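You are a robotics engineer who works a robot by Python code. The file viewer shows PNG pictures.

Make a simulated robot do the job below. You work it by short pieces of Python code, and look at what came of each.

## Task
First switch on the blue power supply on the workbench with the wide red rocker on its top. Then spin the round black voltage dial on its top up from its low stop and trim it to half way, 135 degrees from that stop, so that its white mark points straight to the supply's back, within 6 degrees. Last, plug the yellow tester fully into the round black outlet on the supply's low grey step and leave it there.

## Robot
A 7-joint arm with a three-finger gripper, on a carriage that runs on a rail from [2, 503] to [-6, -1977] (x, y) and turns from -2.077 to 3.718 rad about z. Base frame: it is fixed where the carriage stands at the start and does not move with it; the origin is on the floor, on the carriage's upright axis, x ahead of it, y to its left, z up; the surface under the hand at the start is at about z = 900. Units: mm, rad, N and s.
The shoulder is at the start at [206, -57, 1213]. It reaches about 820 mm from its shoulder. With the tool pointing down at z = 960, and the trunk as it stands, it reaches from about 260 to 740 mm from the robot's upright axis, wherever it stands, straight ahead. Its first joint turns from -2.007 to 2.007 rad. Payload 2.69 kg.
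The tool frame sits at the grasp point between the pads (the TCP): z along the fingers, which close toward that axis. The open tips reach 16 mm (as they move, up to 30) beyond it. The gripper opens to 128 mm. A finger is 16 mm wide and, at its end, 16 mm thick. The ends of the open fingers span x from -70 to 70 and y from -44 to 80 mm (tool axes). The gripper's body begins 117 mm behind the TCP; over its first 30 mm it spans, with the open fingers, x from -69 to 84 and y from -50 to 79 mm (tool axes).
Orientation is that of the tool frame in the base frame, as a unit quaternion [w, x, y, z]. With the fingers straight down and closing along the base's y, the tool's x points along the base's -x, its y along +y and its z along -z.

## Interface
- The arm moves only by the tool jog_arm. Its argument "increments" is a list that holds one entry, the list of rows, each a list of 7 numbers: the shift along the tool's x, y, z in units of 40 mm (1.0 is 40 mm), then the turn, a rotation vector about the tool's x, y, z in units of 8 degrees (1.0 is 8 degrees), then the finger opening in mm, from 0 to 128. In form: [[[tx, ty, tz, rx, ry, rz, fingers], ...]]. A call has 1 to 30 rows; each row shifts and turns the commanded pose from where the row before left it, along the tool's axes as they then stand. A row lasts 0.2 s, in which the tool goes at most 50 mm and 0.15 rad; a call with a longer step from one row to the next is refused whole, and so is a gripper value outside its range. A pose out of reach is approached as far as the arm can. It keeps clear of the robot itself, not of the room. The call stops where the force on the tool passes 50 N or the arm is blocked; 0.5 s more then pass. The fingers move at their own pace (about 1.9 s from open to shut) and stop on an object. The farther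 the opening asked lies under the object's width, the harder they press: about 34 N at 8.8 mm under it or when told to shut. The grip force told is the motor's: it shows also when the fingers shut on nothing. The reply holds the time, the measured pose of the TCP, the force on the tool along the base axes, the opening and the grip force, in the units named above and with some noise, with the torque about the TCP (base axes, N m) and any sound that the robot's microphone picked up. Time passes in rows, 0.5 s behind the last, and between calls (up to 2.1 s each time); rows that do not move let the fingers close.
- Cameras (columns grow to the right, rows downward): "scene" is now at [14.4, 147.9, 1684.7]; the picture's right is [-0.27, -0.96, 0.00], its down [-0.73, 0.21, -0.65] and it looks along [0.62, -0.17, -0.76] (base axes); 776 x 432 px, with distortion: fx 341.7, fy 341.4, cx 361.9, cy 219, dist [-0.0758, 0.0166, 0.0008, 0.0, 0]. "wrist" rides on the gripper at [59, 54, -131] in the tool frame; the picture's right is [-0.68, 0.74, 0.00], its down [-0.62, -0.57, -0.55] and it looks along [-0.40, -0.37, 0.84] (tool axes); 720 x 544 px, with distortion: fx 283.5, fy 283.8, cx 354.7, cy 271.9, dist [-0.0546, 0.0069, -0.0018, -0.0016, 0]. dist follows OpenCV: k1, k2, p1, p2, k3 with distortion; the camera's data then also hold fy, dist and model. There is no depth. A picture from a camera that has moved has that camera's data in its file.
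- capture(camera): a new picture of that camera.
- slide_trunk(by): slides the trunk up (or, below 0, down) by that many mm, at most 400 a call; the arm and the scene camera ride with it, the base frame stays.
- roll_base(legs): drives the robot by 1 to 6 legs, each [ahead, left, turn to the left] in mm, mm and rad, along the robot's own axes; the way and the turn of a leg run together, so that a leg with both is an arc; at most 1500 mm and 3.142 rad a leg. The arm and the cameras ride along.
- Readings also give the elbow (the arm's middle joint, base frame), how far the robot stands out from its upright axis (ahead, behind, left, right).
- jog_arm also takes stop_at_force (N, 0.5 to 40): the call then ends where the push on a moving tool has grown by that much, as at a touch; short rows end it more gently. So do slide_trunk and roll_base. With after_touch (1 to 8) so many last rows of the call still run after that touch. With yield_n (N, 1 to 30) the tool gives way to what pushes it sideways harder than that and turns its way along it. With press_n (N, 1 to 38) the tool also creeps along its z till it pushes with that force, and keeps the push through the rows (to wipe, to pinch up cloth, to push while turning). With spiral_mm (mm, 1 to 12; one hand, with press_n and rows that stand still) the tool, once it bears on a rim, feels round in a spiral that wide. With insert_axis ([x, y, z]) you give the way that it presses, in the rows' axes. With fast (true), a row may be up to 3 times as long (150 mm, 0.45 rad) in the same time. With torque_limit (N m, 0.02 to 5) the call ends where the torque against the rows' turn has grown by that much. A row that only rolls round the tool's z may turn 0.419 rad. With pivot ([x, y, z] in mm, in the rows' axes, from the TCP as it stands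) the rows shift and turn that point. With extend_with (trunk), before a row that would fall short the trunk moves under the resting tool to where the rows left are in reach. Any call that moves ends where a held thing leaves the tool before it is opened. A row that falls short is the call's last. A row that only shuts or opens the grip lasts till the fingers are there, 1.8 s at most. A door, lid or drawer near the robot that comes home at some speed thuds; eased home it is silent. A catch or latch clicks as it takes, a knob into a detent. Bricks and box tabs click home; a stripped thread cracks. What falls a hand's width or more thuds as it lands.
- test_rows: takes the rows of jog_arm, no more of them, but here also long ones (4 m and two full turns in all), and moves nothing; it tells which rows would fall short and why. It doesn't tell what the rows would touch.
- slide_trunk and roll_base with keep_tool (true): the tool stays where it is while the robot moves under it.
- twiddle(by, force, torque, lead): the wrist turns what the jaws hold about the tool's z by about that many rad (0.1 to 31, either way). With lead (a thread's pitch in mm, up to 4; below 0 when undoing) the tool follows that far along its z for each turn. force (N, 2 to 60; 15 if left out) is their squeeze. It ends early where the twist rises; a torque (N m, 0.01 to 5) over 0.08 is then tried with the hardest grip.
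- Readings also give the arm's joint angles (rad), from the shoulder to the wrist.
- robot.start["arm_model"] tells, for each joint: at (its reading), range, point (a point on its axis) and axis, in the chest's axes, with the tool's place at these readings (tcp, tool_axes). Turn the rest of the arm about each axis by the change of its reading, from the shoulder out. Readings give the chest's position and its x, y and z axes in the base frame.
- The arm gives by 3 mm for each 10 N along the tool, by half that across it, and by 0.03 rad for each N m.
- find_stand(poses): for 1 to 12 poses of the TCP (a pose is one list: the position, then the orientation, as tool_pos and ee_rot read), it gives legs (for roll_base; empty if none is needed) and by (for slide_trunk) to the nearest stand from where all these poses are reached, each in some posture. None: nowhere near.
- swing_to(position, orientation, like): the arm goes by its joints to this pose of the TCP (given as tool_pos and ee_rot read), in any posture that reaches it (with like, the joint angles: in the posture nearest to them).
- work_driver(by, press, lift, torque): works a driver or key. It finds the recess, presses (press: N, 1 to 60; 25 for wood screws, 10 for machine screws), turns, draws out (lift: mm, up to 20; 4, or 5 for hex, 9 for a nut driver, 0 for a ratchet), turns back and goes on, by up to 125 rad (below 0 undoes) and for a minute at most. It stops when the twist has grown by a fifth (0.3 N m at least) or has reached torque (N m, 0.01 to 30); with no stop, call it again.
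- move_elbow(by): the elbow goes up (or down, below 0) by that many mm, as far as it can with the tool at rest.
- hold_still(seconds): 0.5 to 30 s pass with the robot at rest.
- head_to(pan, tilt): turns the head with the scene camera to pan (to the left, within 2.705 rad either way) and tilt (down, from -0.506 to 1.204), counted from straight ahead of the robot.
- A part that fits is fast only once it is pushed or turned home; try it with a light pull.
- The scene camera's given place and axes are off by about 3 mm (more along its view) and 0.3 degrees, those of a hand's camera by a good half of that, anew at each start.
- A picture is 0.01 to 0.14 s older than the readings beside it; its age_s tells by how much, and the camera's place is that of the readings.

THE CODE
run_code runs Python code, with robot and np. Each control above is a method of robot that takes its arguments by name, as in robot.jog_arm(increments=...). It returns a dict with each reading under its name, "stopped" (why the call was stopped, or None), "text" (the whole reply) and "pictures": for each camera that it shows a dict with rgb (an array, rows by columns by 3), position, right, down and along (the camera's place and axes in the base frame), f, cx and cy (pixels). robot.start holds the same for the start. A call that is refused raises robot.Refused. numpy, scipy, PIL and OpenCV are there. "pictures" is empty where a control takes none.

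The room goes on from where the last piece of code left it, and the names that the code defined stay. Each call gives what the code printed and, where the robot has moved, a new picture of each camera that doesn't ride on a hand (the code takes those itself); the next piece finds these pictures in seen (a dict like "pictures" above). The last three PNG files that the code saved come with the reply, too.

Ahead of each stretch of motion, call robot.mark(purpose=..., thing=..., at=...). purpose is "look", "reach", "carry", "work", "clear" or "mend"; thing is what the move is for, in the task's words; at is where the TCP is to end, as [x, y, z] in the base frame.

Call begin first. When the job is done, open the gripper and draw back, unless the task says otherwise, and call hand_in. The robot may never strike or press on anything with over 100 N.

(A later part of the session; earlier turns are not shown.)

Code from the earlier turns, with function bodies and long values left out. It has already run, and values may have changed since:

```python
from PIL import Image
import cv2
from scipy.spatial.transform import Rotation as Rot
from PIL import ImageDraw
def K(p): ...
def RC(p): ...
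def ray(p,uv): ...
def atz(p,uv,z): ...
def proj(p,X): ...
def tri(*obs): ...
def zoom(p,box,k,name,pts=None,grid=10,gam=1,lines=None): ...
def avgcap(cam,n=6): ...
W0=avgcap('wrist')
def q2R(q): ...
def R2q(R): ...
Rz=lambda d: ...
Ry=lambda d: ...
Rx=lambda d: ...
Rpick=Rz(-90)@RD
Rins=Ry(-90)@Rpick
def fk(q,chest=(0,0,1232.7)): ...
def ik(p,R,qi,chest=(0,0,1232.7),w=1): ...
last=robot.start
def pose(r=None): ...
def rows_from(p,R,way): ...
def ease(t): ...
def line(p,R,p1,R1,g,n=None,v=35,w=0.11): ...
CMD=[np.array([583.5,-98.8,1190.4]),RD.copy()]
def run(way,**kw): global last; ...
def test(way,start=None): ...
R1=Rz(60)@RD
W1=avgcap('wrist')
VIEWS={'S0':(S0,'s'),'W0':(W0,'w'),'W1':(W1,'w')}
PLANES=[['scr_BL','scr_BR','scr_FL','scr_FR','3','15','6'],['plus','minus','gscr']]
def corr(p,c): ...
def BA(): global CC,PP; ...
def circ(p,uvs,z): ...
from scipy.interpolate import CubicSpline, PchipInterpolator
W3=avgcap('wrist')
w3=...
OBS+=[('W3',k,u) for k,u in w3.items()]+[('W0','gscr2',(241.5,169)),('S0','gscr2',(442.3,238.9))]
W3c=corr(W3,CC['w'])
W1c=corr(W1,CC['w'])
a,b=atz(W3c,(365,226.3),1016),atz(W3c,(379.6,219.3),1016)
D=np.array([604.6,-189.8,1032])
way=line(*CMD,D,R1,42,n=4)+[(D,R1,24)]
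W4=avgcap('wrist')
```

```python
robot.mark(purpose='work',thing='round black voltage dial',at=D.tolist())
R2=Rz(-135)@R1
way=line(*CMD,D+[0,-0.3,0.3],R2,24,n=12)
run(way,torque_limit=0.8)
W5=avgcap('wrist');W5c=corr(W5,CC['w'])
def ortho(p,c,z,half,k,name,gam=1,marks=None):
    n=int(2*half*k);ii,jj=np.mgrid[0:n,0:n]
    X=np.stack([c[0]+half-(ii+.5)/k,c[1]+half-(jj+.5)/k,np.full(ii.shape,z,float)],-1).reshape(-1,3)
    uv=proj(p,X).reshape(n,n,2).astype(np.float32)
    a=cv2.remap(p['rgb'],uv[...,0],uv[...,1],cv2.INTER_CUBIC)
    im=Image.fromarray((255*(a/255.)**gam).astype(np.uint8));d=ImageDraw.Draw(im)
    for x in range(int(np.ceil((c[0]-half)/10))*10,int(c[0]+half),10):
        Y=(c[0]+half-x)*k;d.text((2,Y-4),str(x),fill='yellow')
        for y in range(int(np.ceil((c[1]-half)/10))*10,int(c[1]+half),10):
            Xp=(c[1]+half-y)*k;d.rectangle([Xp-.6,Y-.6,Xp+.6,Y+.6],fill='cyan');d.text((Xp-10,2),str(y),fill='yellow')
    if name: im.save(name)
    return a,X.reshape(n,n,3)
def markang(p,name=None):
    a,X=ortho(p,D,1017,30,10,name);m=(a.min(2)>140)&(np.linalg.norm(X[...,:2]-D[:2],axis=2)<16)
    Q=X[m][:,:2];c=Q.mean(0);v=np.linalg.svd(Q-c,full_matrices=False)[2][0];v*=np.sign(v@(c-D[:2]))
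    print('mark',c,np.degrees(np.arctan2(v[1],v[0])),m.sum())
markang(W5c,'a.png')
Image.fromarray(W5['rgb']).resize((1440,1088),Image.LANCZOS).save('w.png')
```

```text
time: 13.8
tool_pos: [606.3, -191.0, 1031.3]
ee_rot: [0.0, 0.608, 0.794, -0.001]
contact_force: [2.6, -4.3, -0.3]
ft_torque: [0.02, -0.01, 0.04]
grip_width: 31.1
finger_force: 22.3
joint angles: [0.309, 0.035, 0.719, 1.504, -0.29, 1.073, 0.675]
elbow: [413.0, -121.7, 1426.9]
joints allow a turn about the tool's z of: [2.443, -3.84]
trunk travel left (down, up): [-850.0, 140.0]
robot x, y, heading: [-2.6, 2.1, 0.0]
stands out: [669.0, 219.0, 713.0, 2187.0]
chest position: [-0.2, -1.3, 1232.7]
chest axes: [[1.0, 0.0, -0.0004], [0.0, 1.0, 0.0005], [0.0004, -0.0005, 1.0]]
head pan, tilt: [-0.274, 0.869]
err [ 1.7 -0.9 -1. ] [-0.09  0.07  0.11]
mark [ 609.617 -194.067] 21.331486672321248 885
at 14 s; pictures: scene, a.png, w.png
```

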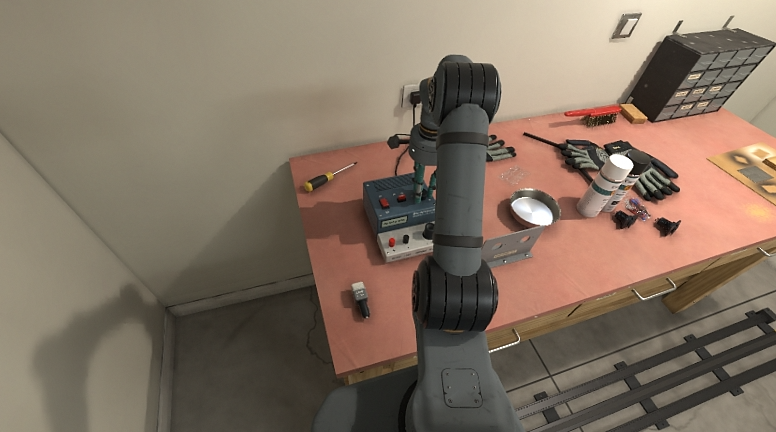

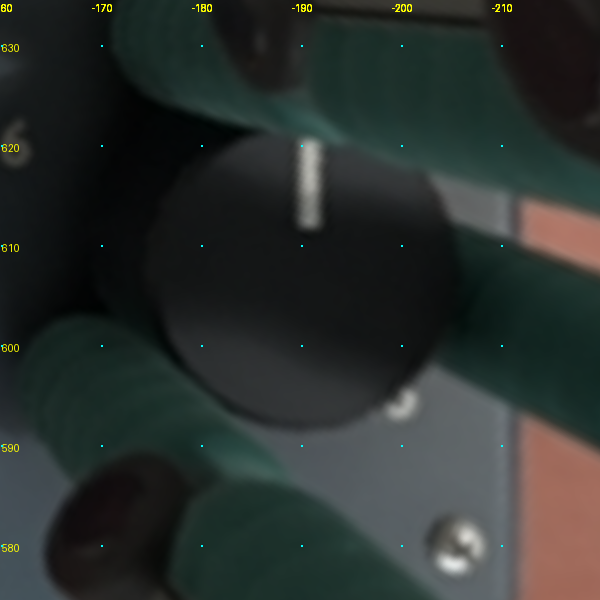

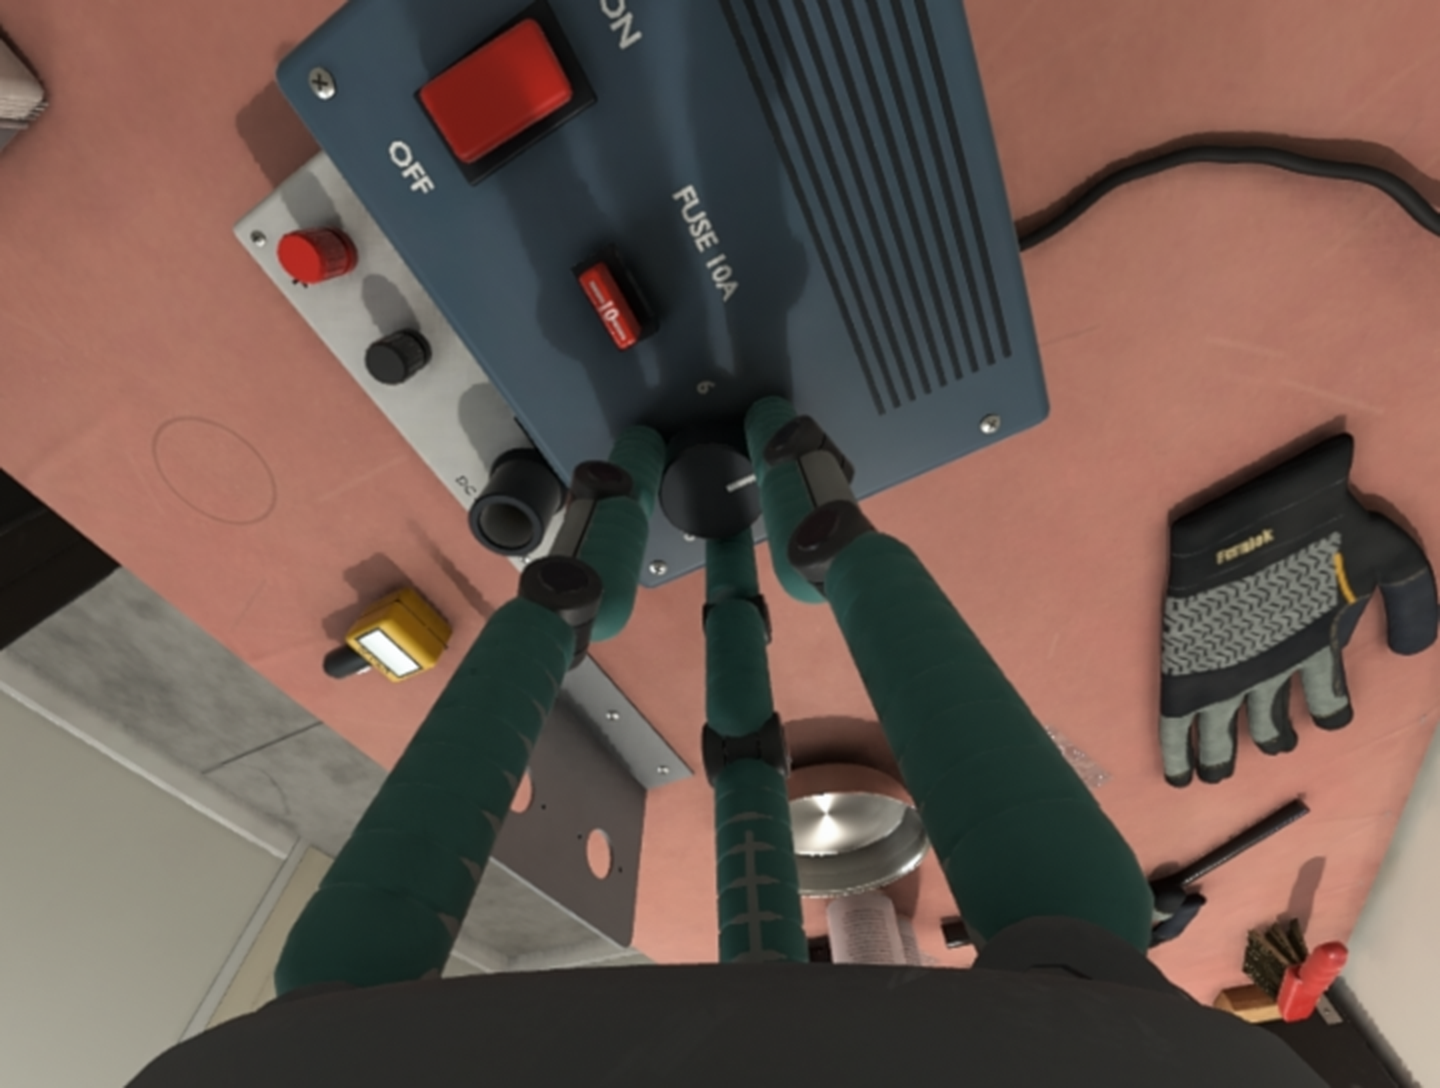

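```python
def markang(p,name=None):
    a,X=ortho(p,D,1017,30,10,name);m=(a.min(2)>100)&(np.linalg.norm(X[...,:2]-[615,-190],axis=2)<6.5)
    Q=X[m][:,:2];c=Q.mean(0);v=np.linalg.svd(Q-c,full_matrices=False)[2][0];v*=np.sign(v@(c-D[:2]))
    print('mark',c,np.degrees(np.arctan2(v[1],v[0])),m.sum())
markang(W5c)
zoom(W5,(150,265,250,355),11,'a.png')
zoom(W0,(60,130,220,280),7,'b.png')
zoom(W5,(110,20,370,300),4,'c.png',grid=20)
```

```text
mark [ 616.816 -190.788] -0.17842824468004057 1436
at 14 s; pictures: a.png, b.png, c.png
```

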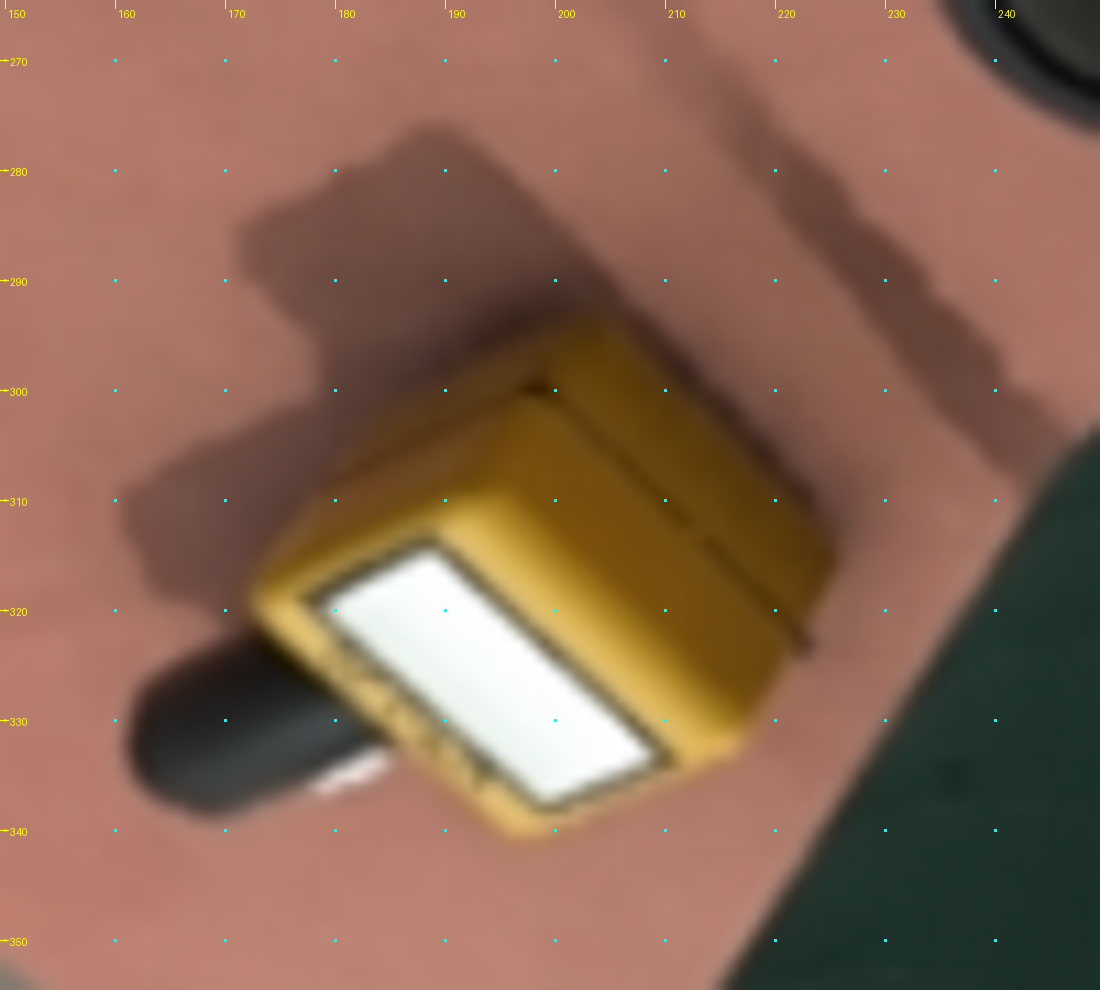

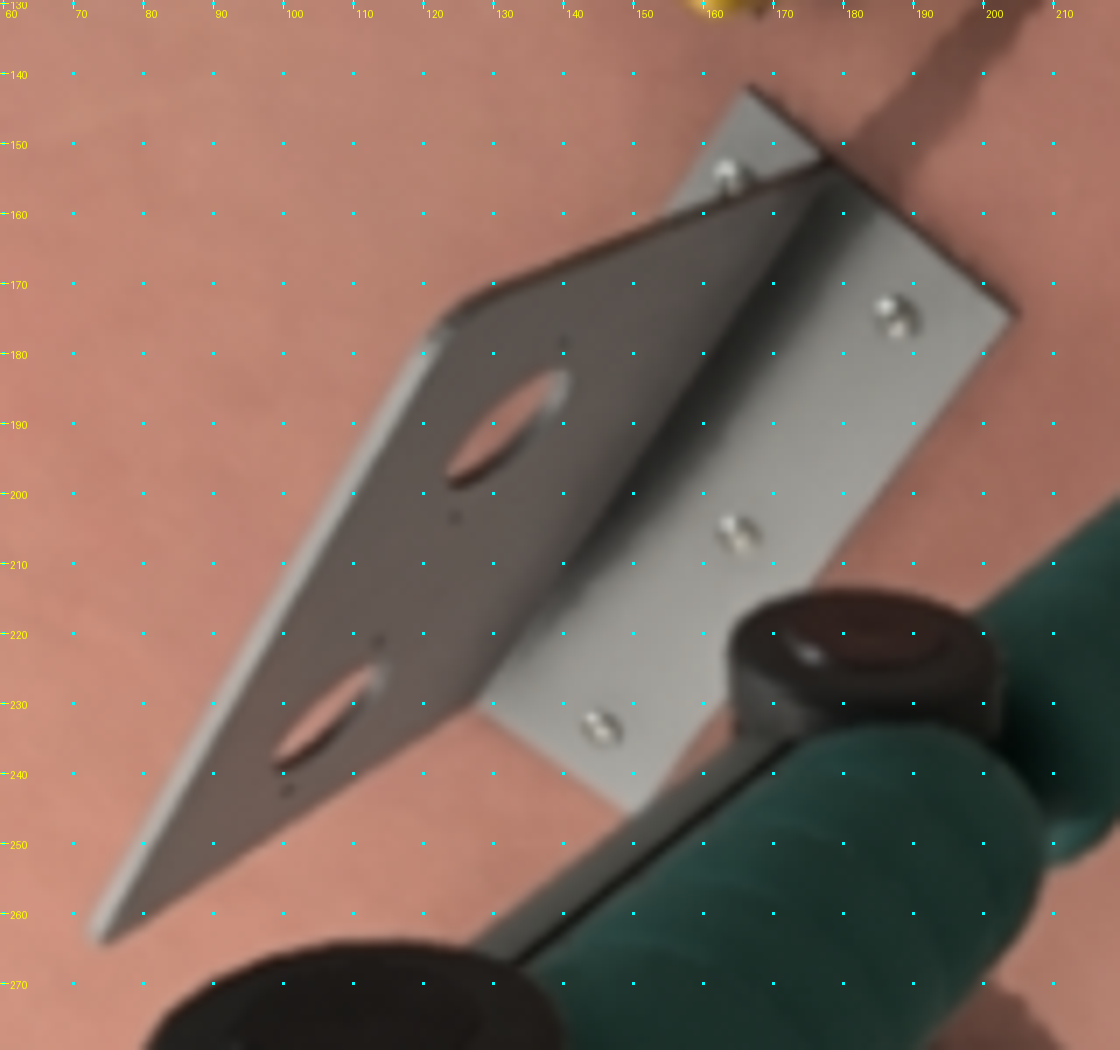

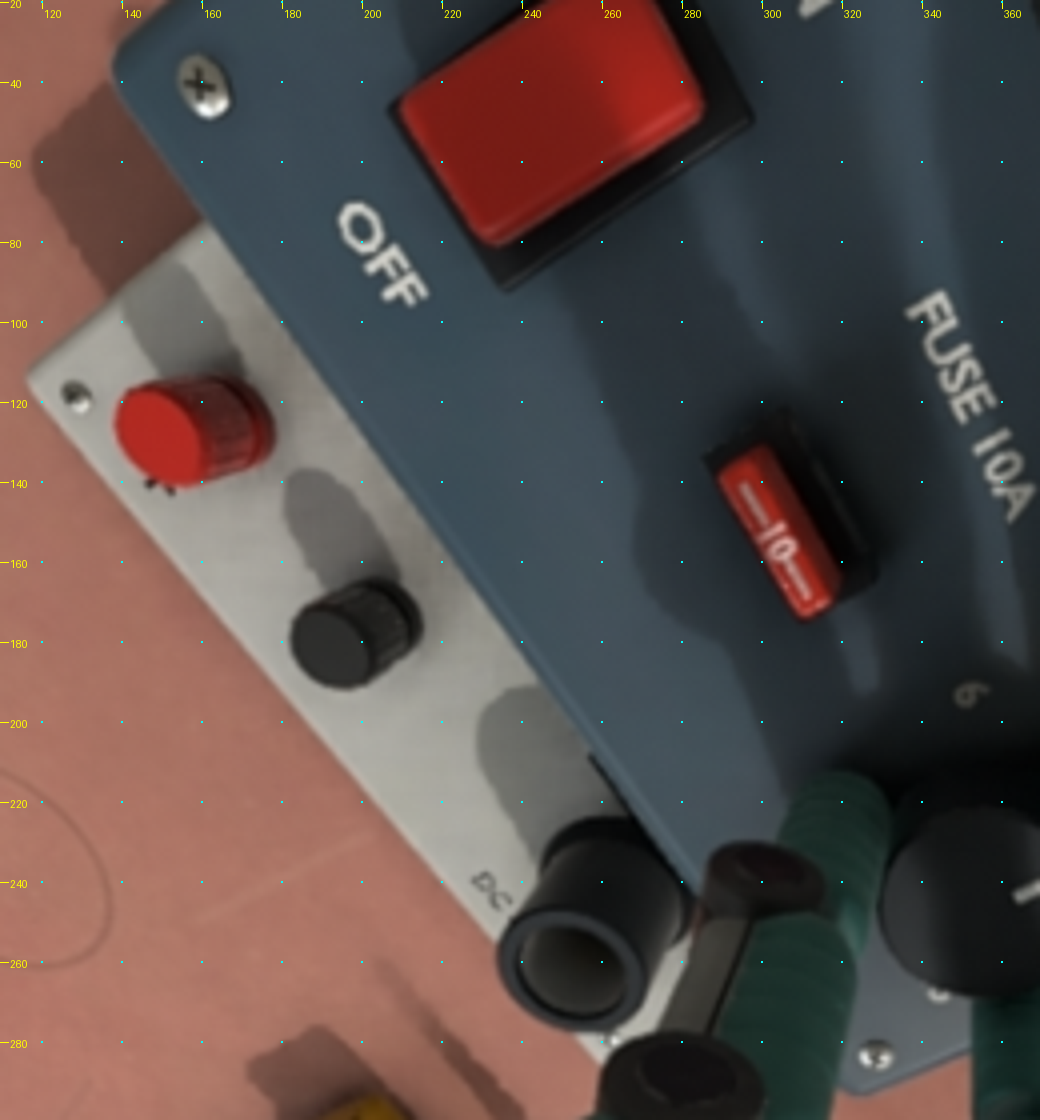

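```python
VIEWS['W5']=(W5,'w')
w5={'scr_FL':(160.5,41),'gscr':(128.7,118.7),'redpost':(149.5,128.7),'6':(352.3,193.2),'outlet':(252.3,262.3),'scr_FR':(328.7,283.3),'scr_BR':(494.7,212),
'lcdFL':(176.5,319),'lcdBL':(188.8,312.8),'lcdBR':(211.5,334),'lcdFR':(199,339),'bs1':(306,357.5),'bs2':(331,384.5)}
OBS+=[('W5',k,u) for k,u in w5.items()]+[('W0',k,u) for k,u in {'lcdFL':(156.3,91.3),'lcdBL':(170.4,104.7),'lcdBR':(156.5,126.8),'lcdFR':(142.5,114.2),'bs1':(165.2,206),'bs2':(145.5,233.7)}.items()]
BA()
W0c=corr(W0,CC['w']);W5c=corr(W5,CC['w'])
b=atz(W0c,(178,152.5),903);print('plate foot',b)
o,d=ray(W0c,(123,174));print('plate top',o+d*(b[0]-o[0])/d[0])
print('seam',tri((W0c,(183.3,107)),(W5c,(198,299.7))),tri((W0c,(167.8,132)),(W5c,(223,323.7))))
for z in (912,915,918):print(atz(W0c,(115.5,66.7),z),atz(W0c,(130,68.5),z),atz(W0c,(120,80.5),z),atz(W0c,(142,99),z))
```

```text
{'s': array([ 0.448,  0.664, -2.165, -0.127,  0.122,  0.047]), 'w': array([-1.802,  0.483,  0.902, -0.089,  0.194,  0.163])} 0.49667906437937676
15 [ 587.9 -209.1  997.7]
3 [ 588.1 -172.1  997.7]
6 [ 616.  -166.8  997.7]
bs1 [ 437.  -367.9  901.4]
bs2 [ 437.2 -436.8  902.2]
dialc [ 606.1 -190.6 1014.7]
gscr [490.  -59.6 937.5]
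gscr2 [ 490.4 -217.1  937.5]
lcdBL [ 382.7 -220.5  929.1]
lcdBR [ 382.8 -256.4  929.6]
lcdFL [ 363.3 -220.3  929.4]
lcdFR [ 363.3 -255.8  929.7]
mark [ 598.9 -183.5 1017. ]
minus [ 491.  -116.3  936.9]
outlet [ 516.9 -186.3  972.5]
plus [492.9 -76.2 936.8]
redpost [511.9 -76.6 958.7]
rockBL [ 621.8  -75.8 1008.8]
rockBR [ 621.7  -92.2 1007.8]
rockFL [ 592.2  -75.6 1000.9]
rockFR [ 592.3  -91.5 1000.2]
scr_BL [689.1 -61.1 998.4]
scr_BR [ 688.7 -216.9  998.4]
scr_FL [571.2 -60.7 998.4]
scr_FR [ 570.9 -216.4  998.3]
plate foot [ 410.532 -279.581  903.   ]
plate top [ 410.532 -279.7   1018.393]
seam (array([ 389.365, -218.182,  912.715]), [0.5, 0.5]) (array([ 390.407, -259.517,  913.739]), [0.5, 0.5])
[ 306.732 -240.575  912.   ] [ 320.457 -229.353  912.   ] [ 317.171 -250.576  912.   ] [ 346.605 -249.574  912.   ]
[ 308.319 -239.164  915.   ] [ 321.943 -228.024  915.   ] [ 318.682 -249.092  915.   ] [ 347.9   -248.098  915.   ]
[ 309.905 -237.754  918.   ] [ 323.43  -226.695  918.   ] [ 320.192 -247.609  918.   ] [ 349.195 -246.621  918.   ]
at 14 s; pictures: none, as the robot has not moved
```

```python
ortho(W0c,(355,-238),928,55,9,'a.png');ortho(W0c,(355,-238),914,55,9,'b.png');
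Image.fromarray(np.hstack([np.array(Image.open(n)) for n in('a.png','b.png')])).save('c.png')
import os;os.remove('a.png');os.remove('b.png')
OUT=np.array([517,-186.3,972.5])
pre=[(D+[0,0,45],R2,44),([372,-238,1075],Rpick,70),([372,-238,935],Rpick,70),([372,-238,1000],Rpick,30)]
for yaw in (-60,-45,-30,-15,0,15):
    Ri=Rz(yaw)@Rins;h=Ri[:,2]
    print('yaw',yaw)
    test(pre+[([400,-200,1080],Rpick,30),(OUT-h*20+[0,0,90],Ri,30),(OUT-h*20+[0,0,25],Ri,30)])
```

```text
yaw -60
every row is in reach
yaw -45
every row is in reach
yaw -30
every row is in reach
yaw -15
every row is in reach
yaw 0
every row is in reach
yaw 15
every row is in reach
at 14 s; pictures: scene, c.png
```

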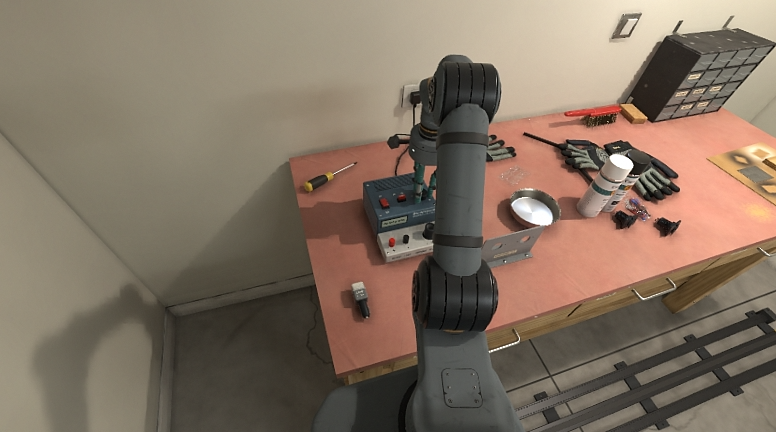

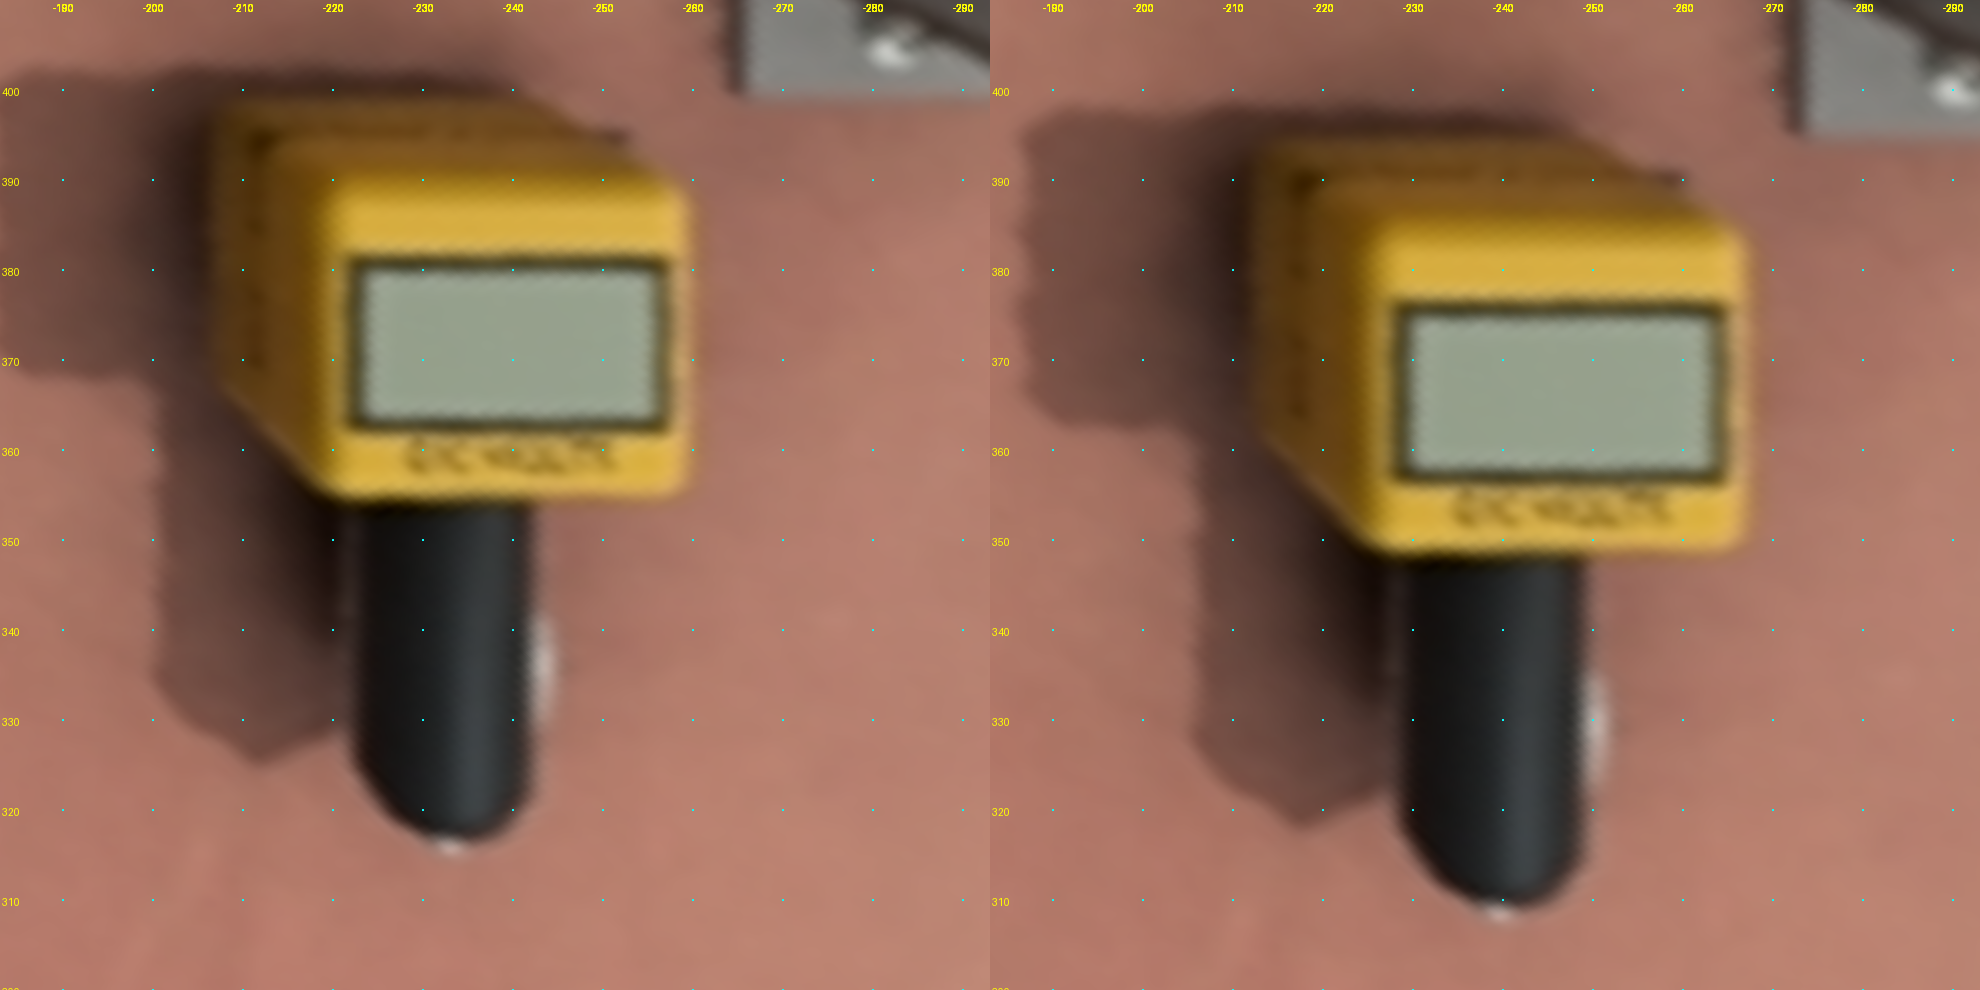

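```python
r=test(pre);print({k:v for k,v in r.items() if k!='pictures'})
def sim(way,q,start,chest=(0,0,1232.7),show=True):
    p,R=start;out=[]
    for p1,R1_,g in way:
        mx=0
        for pp,RR,_ in line(p,R,p1,R1_,0,v=30,w=.1):
            qn,e=ik(pp,RR,q,chest,w=3);mx=max(mx,np.abs(qn-q).max());q=qn
        p,R=np.array(p1,float),R1_
        if show:print(np.round(p),q.round(2),'e',round(e,1),'step',round(mx,2),'elb',fk(q,chest)[2][3].round())
    return q
qg=sim(pre,np.array(last['joint angles']),CMD)
for yaw in (-60,-45,-30,-15,0,15):
    Ri=Rz(yaw)@Rins;h=Ri[:,2]
    print('yaw',yaw)
    sim([(OUT-h*20+[0,0,90],Ri,30),(OUT-h*20+[0,0,25],Ri,30)],qg,(np.array(pre[-1][0],float),Rpick))
```

```text
every row is in reach
{'stopped': None, 'text': 'every row is in reach', 'every row is in reach': ''}
[ 605. -190. 1077.] [ 0.31  0.03  0.64  1.45 -0.34  1.24  0.62] e 0.0 step 0.09 elb [ 398. -116. 1442.]
[ 372. -238. 1075.] [ 0.5   0.24  0.1   2.36 -0.2   0.79  0.62] e 0.0 step 0.15 elb [ 245. -120. 1515.]
[ 372. -238.  935.] [ 0.45  0.33  0.62  2.48 -0.01  0.05  0.77] e 0.0 step 0.19 elb [ 340. -206. 1446.]
[ 372. -238. 1000.] [ 0.47  0.3   0.35  2.47 -0.09  0.37  0.71] e 0.0 step 0.13 elb [ 295. -164. 1490.]
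yaw -60
[ 507. -169. 1062.] [-0.79  1.05  1.31  2.41  2.86  2.66 -2.27] e 14.8 step 0.99 elb [ 447.   36. 1272.]
[ 507. -169.  998.] [-0.81  1.09  1.53  2.18  2.86  2.65 -2.27] e 14.3 step 0.09 elb [ 446.   36. 1209.]
yaw -45
[ 503. -172. 1062.] [-1.78  2.21  1.23  1.97  2.85  1.98 -2.2 ] e 0.0 step 0.54 elb [ 284.   36. 1297.]
[ 503. -172.  998.] [-1.76  2.2   1.45  1.79  2.81  2.04 -2.22] e 0.0 step 0.09 elb [ 293.   32. 1233.]
yaw -30
[ 500. -176. 1062.] [-1.53  2.32  1.22  2.11  2.1   2.19 -2.39] e 0.0 step 0.59 elb [ 264.  -43. 1298.]
[ 500. -176.  998.] [-1.53  2.32  1.45  1.91  2.07  2.24 -2.43] e 0.0 step 0.09 elb [ 269.  -49. 1233.]
yaw -15
[ 498. -181. 1062.] [-0.96  2.22  1.23  2.2   1.39  2.14 -2.56] e 0.0 step 0.61 elb [ 237. -140. 1296.]
[ 498. -181.  998.] [-0.95  2.21  1.46  2.01  1.36  2.17 -2.6 ] e 0.0 step 0.09 elb [ 240. -148. 1230.]
yaw 0
[ 497. -186. 1062.] [-0.29  1.83  1.24  2.27  0.97  1.93 -2.57] e 0.0 step 0.58 elb [ 218. -239. 1292.]
[ 497. -186.  998.] [-0.26  1.81  1.48  2.08  0.97  1.92 -2.61] e 0.0 step 0.1 elb [ 218. -248. 1225.]
yaw 15
[ 498. -191. 1062.] [ 0.17  1.35  1.24  2.25  0.8   1.81 -2.47] e 0.0 step 0.54 elb [ 230. -309. 1294.]
[ 498. -191.  998.] [ 0.19  1.33  1.47  2.06  0.81  1.8  -2.51] e 0.0 step 0.09 elb [ 230. -318. 1227.]
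at 14 s; pictures: scene
```

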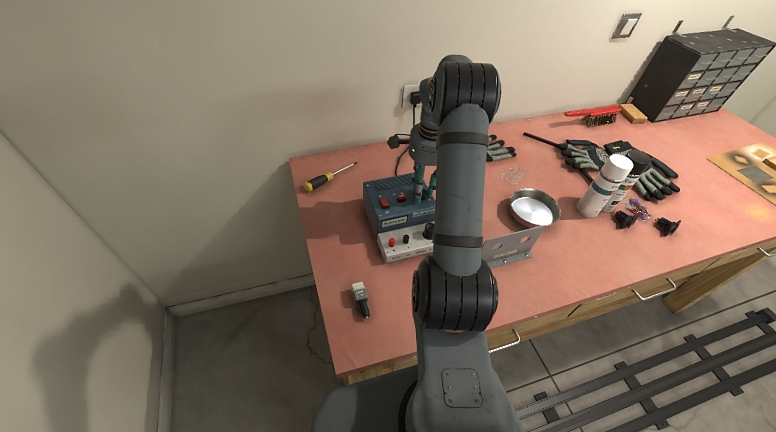

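```python
from scipy.spatial.transform import Slerp
def spline(pts,Ra,Rb,g,n,ez=ease):
    pts=np.array(pts,float);s=np.r_[0,np.cumsum(np.linalg.norm(np.diff(pts,axis=0),axis=1))];s/=s[-1]
    f=PchipInterpolator(s,pts);sl=Slerp([0,1],Rot.from_matrix([Ra,Rb]))
    return [(f(ez(i/n)),sl(min(1,ez(i/n))).as_matrix(),g) for i in range(1,n+1)]
robot.mark(purpose='clear',thing='round black voltage dial',at=(D+[0,0,30]).tolist())
p=CMD[0].copy()
run([(p,R2,43),(p+[0,0,10],R2,43),(p+[0,0,30],R2,43)])
W6=avgcap('wrist');markang(corr(W6,CC['w']),'a.png')
robot.mark(purpose='reach',thing='yellow tester',at=[366.5,-238.8,935])
way=spline([CMD[0],[570,-193,1070],[470,-208,1072],[395,-226,1055],[368,-237,1015],[366.5,-238.8,982]],R2,Rpick,72,12)
run(way)
S7=avgcap('scene');W7=avgcap('wrist');T7=pose()
Image.fromarray(W7['rgb']).resize((1440,1088),Image.LANCZOS).save('w.png')
W7c=corr(W7,CC['w']);ortho(W7c,(355,-238),929,60,9,'b.png');
```

```text
time: 15.4
tool_pos: [604.5, -189.2, 1061.7]
ee_rot: [0.0, 0.608, 0.794, -0.001]
contact_force: [0.0, -0.2, 0.0]
ft_torque: [0.0, -0.02, -0.01]
grip_width: 42.7
finger_force: 0.2
joint angles: [0.311, 0.03, 0.663, 1.471, -0.325, 1.182, 0.644]
elbow: [399.8, -119.0, 1440.5]
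joints allow a turn about the tool's z of: [2.618, -3.665]
trunk travel left (down, up): [-850.0, 140.0]
robot x, y, heading: [-2.6, 2.1, 0.0]
stands out: [667.0, 219.0, 713.0, 2188.0]
chest position: [-0.9, -0.8, 1232.7]
chest axes: [[1.0, 0.0, 0.0002], [0.0, 1.0, 0.0], [-0.0002, 0.0, 1.0]]
head pan, tilt: [-0.274, 0.869]
err [-0.1  0.9 -0.6] [-0.09  0.07  0.11]
mark [ 615.719 -189.457] 0.7641611881143819 2192
time: 18.3
tool_pos: [367.6, -238.9, 980.7]
ee_rot: [0.001, 0.707, 0.707, -0.001]
contact_force: [0.1, -1.0, -0.1]
ft_torque: [0.0, -0.03, 0.02]
grip_width: 72.0
finger_force: 0.0
joint angles: [0.469, 0.311, 0.421, 2.492, -0.086, 0.262, 0.742]
elbow: [305.7, -176.2, 1477.1]
joints allow a turn about the tool's z of: [2.443, -4.014]
trunk travel left (down, up): [-850.0, 140.0]
robot x, y, heading: [-2.6, 2.1, 0.0]
stands out: [446.0, 219.0, 713.0, 2188.0]
chest position: [-0.9, -0.7, 1232.7]
chest axes: [[1.0, 0.0, 0.0002], [0.0, 1.0, 0.0], [-0.0002, 0.0, 1.0]]
head pan, tilt: [-0.274, 0.869]
err [ 1.1 -0.1 -1.3] [-0.16 -0.   -0.  ]
at 18 s; pictures: scene, a.png, w.png, b.png
```

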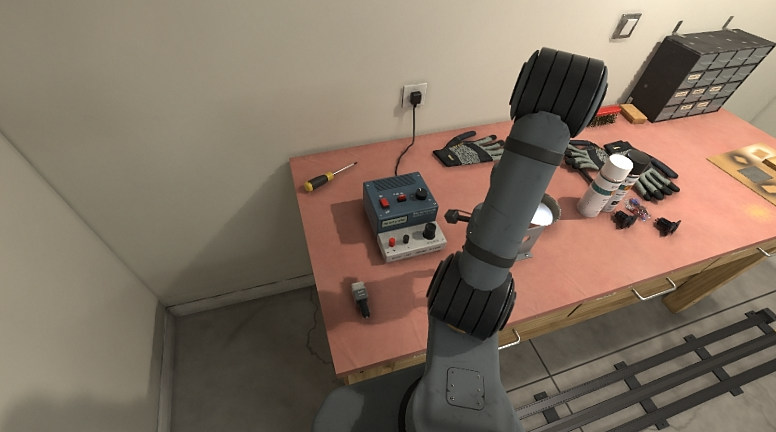

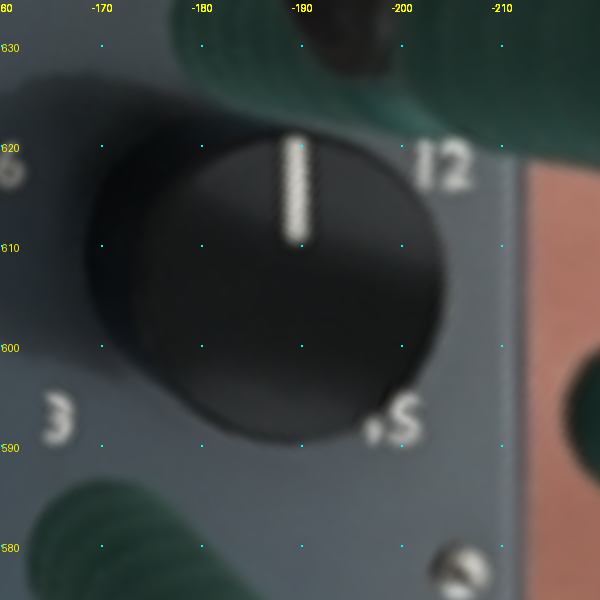

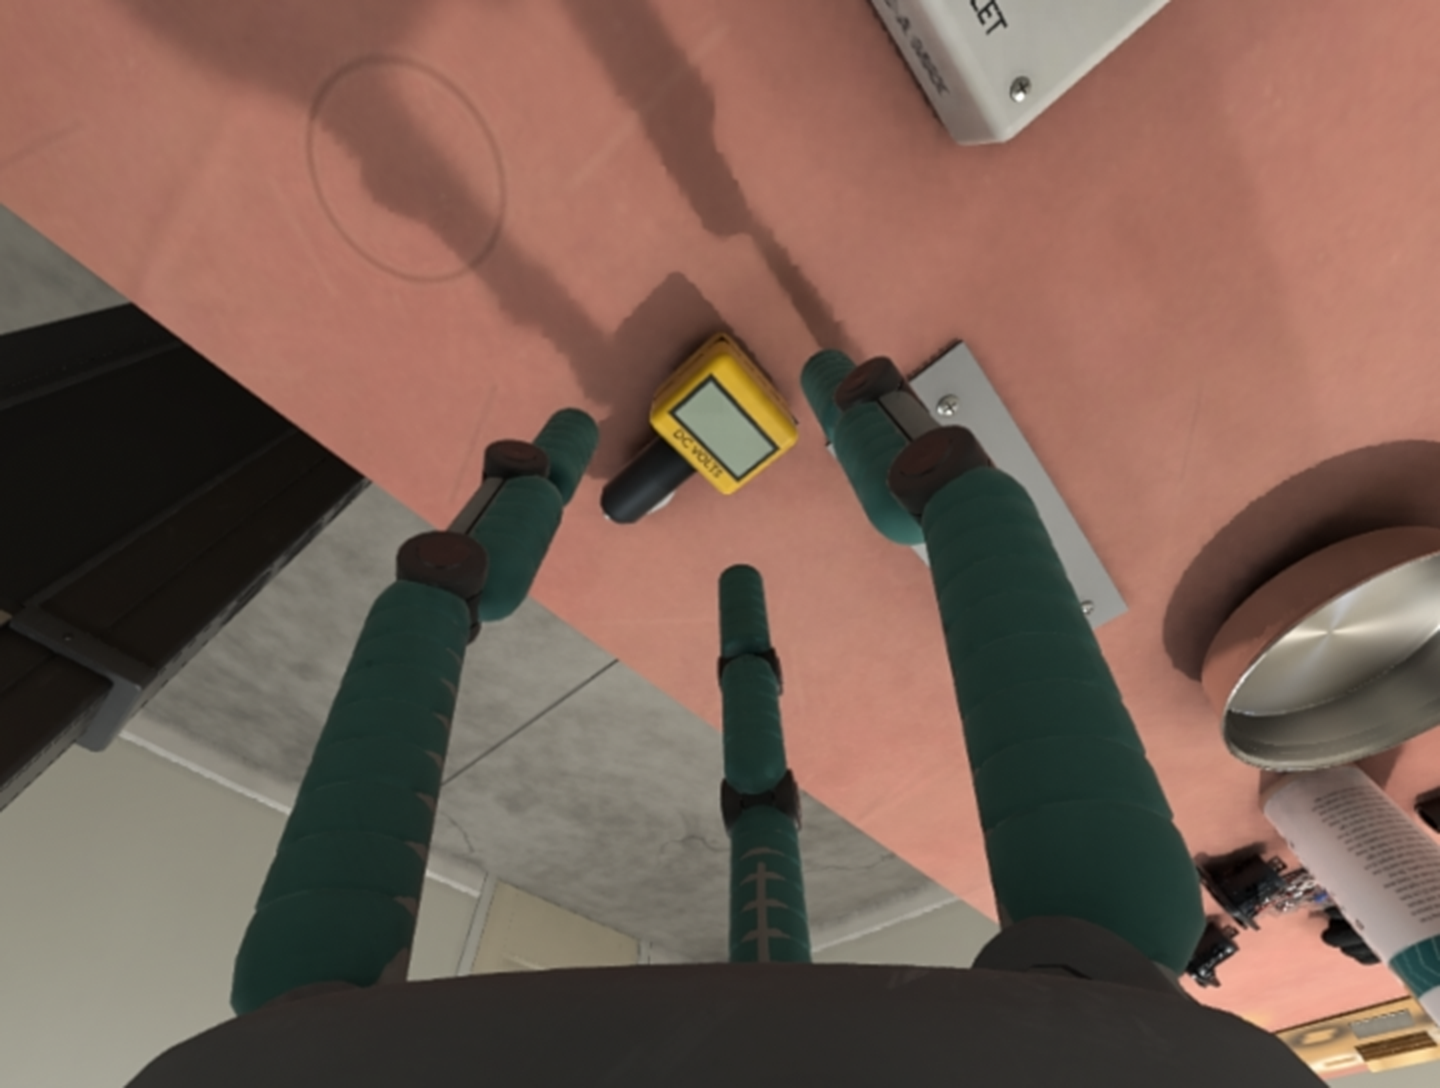

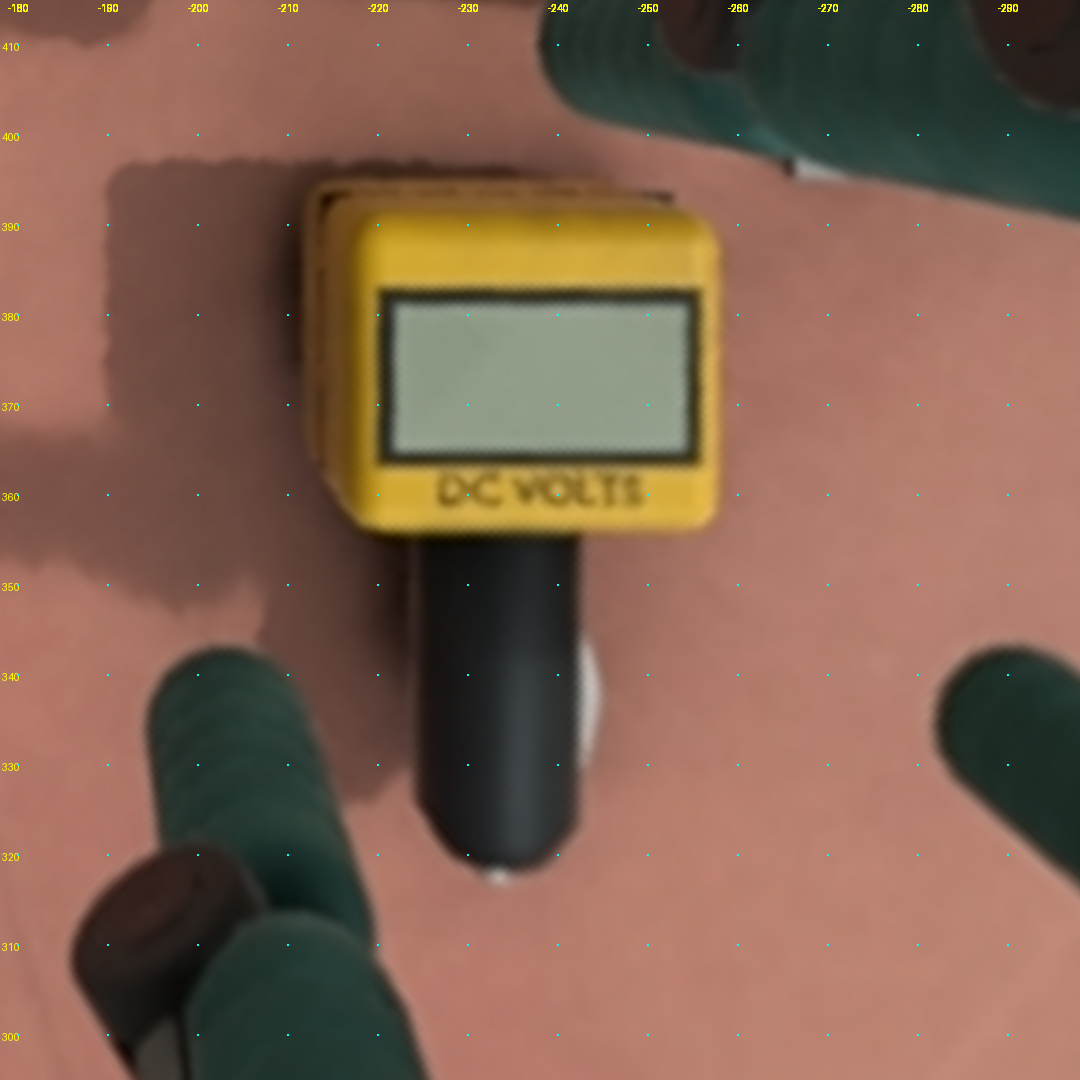

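```python
G=np.array([366.6,-238.1,935.3])
run(line(*CMD,G,Rpick,60,n=5)+[(G,Rpick,35)])
W8=avgcap('wrist');T8=pose();W8c=corr(W8,CC['w'])
zoom(W8,(260,160,440,320),6,'a.png')
ortho(W8c,(355,-238),929,60,9,'b.png');
```

```text
time: 20.6
tool_pos: [368.4, -236.0, 935.9]
ee_rot: [0.001, 0.707, 0.707, -0.001]
contact_force: [-0.2, 1.3, 0.3]
ft_torque: [0.01, -0.03, -0.03]
grip_width: 46.3
finger_force: 34.1
joint angles: [0.428, 0.375, 0.616, 2.492, -0.106, 0.038, 0.855]
elbow: [339.2, -205.4, 1446.6]
joints allow a turn about the tool's z of: [2.443, -4.538]
trunk travel left (down, up): [-850.0, 140.0]
robot x, y, heading: [-2.6, 2.1, 0.0]
stands out: [446.0, 218.0, 713.0, 2187.0]
chest position: [-0.7, -0.8, 1232.7]
chest axes: [[1.0, 0.0, 0.0], [0.0, 1.0, 0.0], [0.0, 0.0, 1.0]]
head pan, tilt: [-0.274, 0.869]
err [1.8 2.1 0.6] [-0.16 -0.   -0.  ]
at 21 s; pictures: scene, a.png, b.png
```

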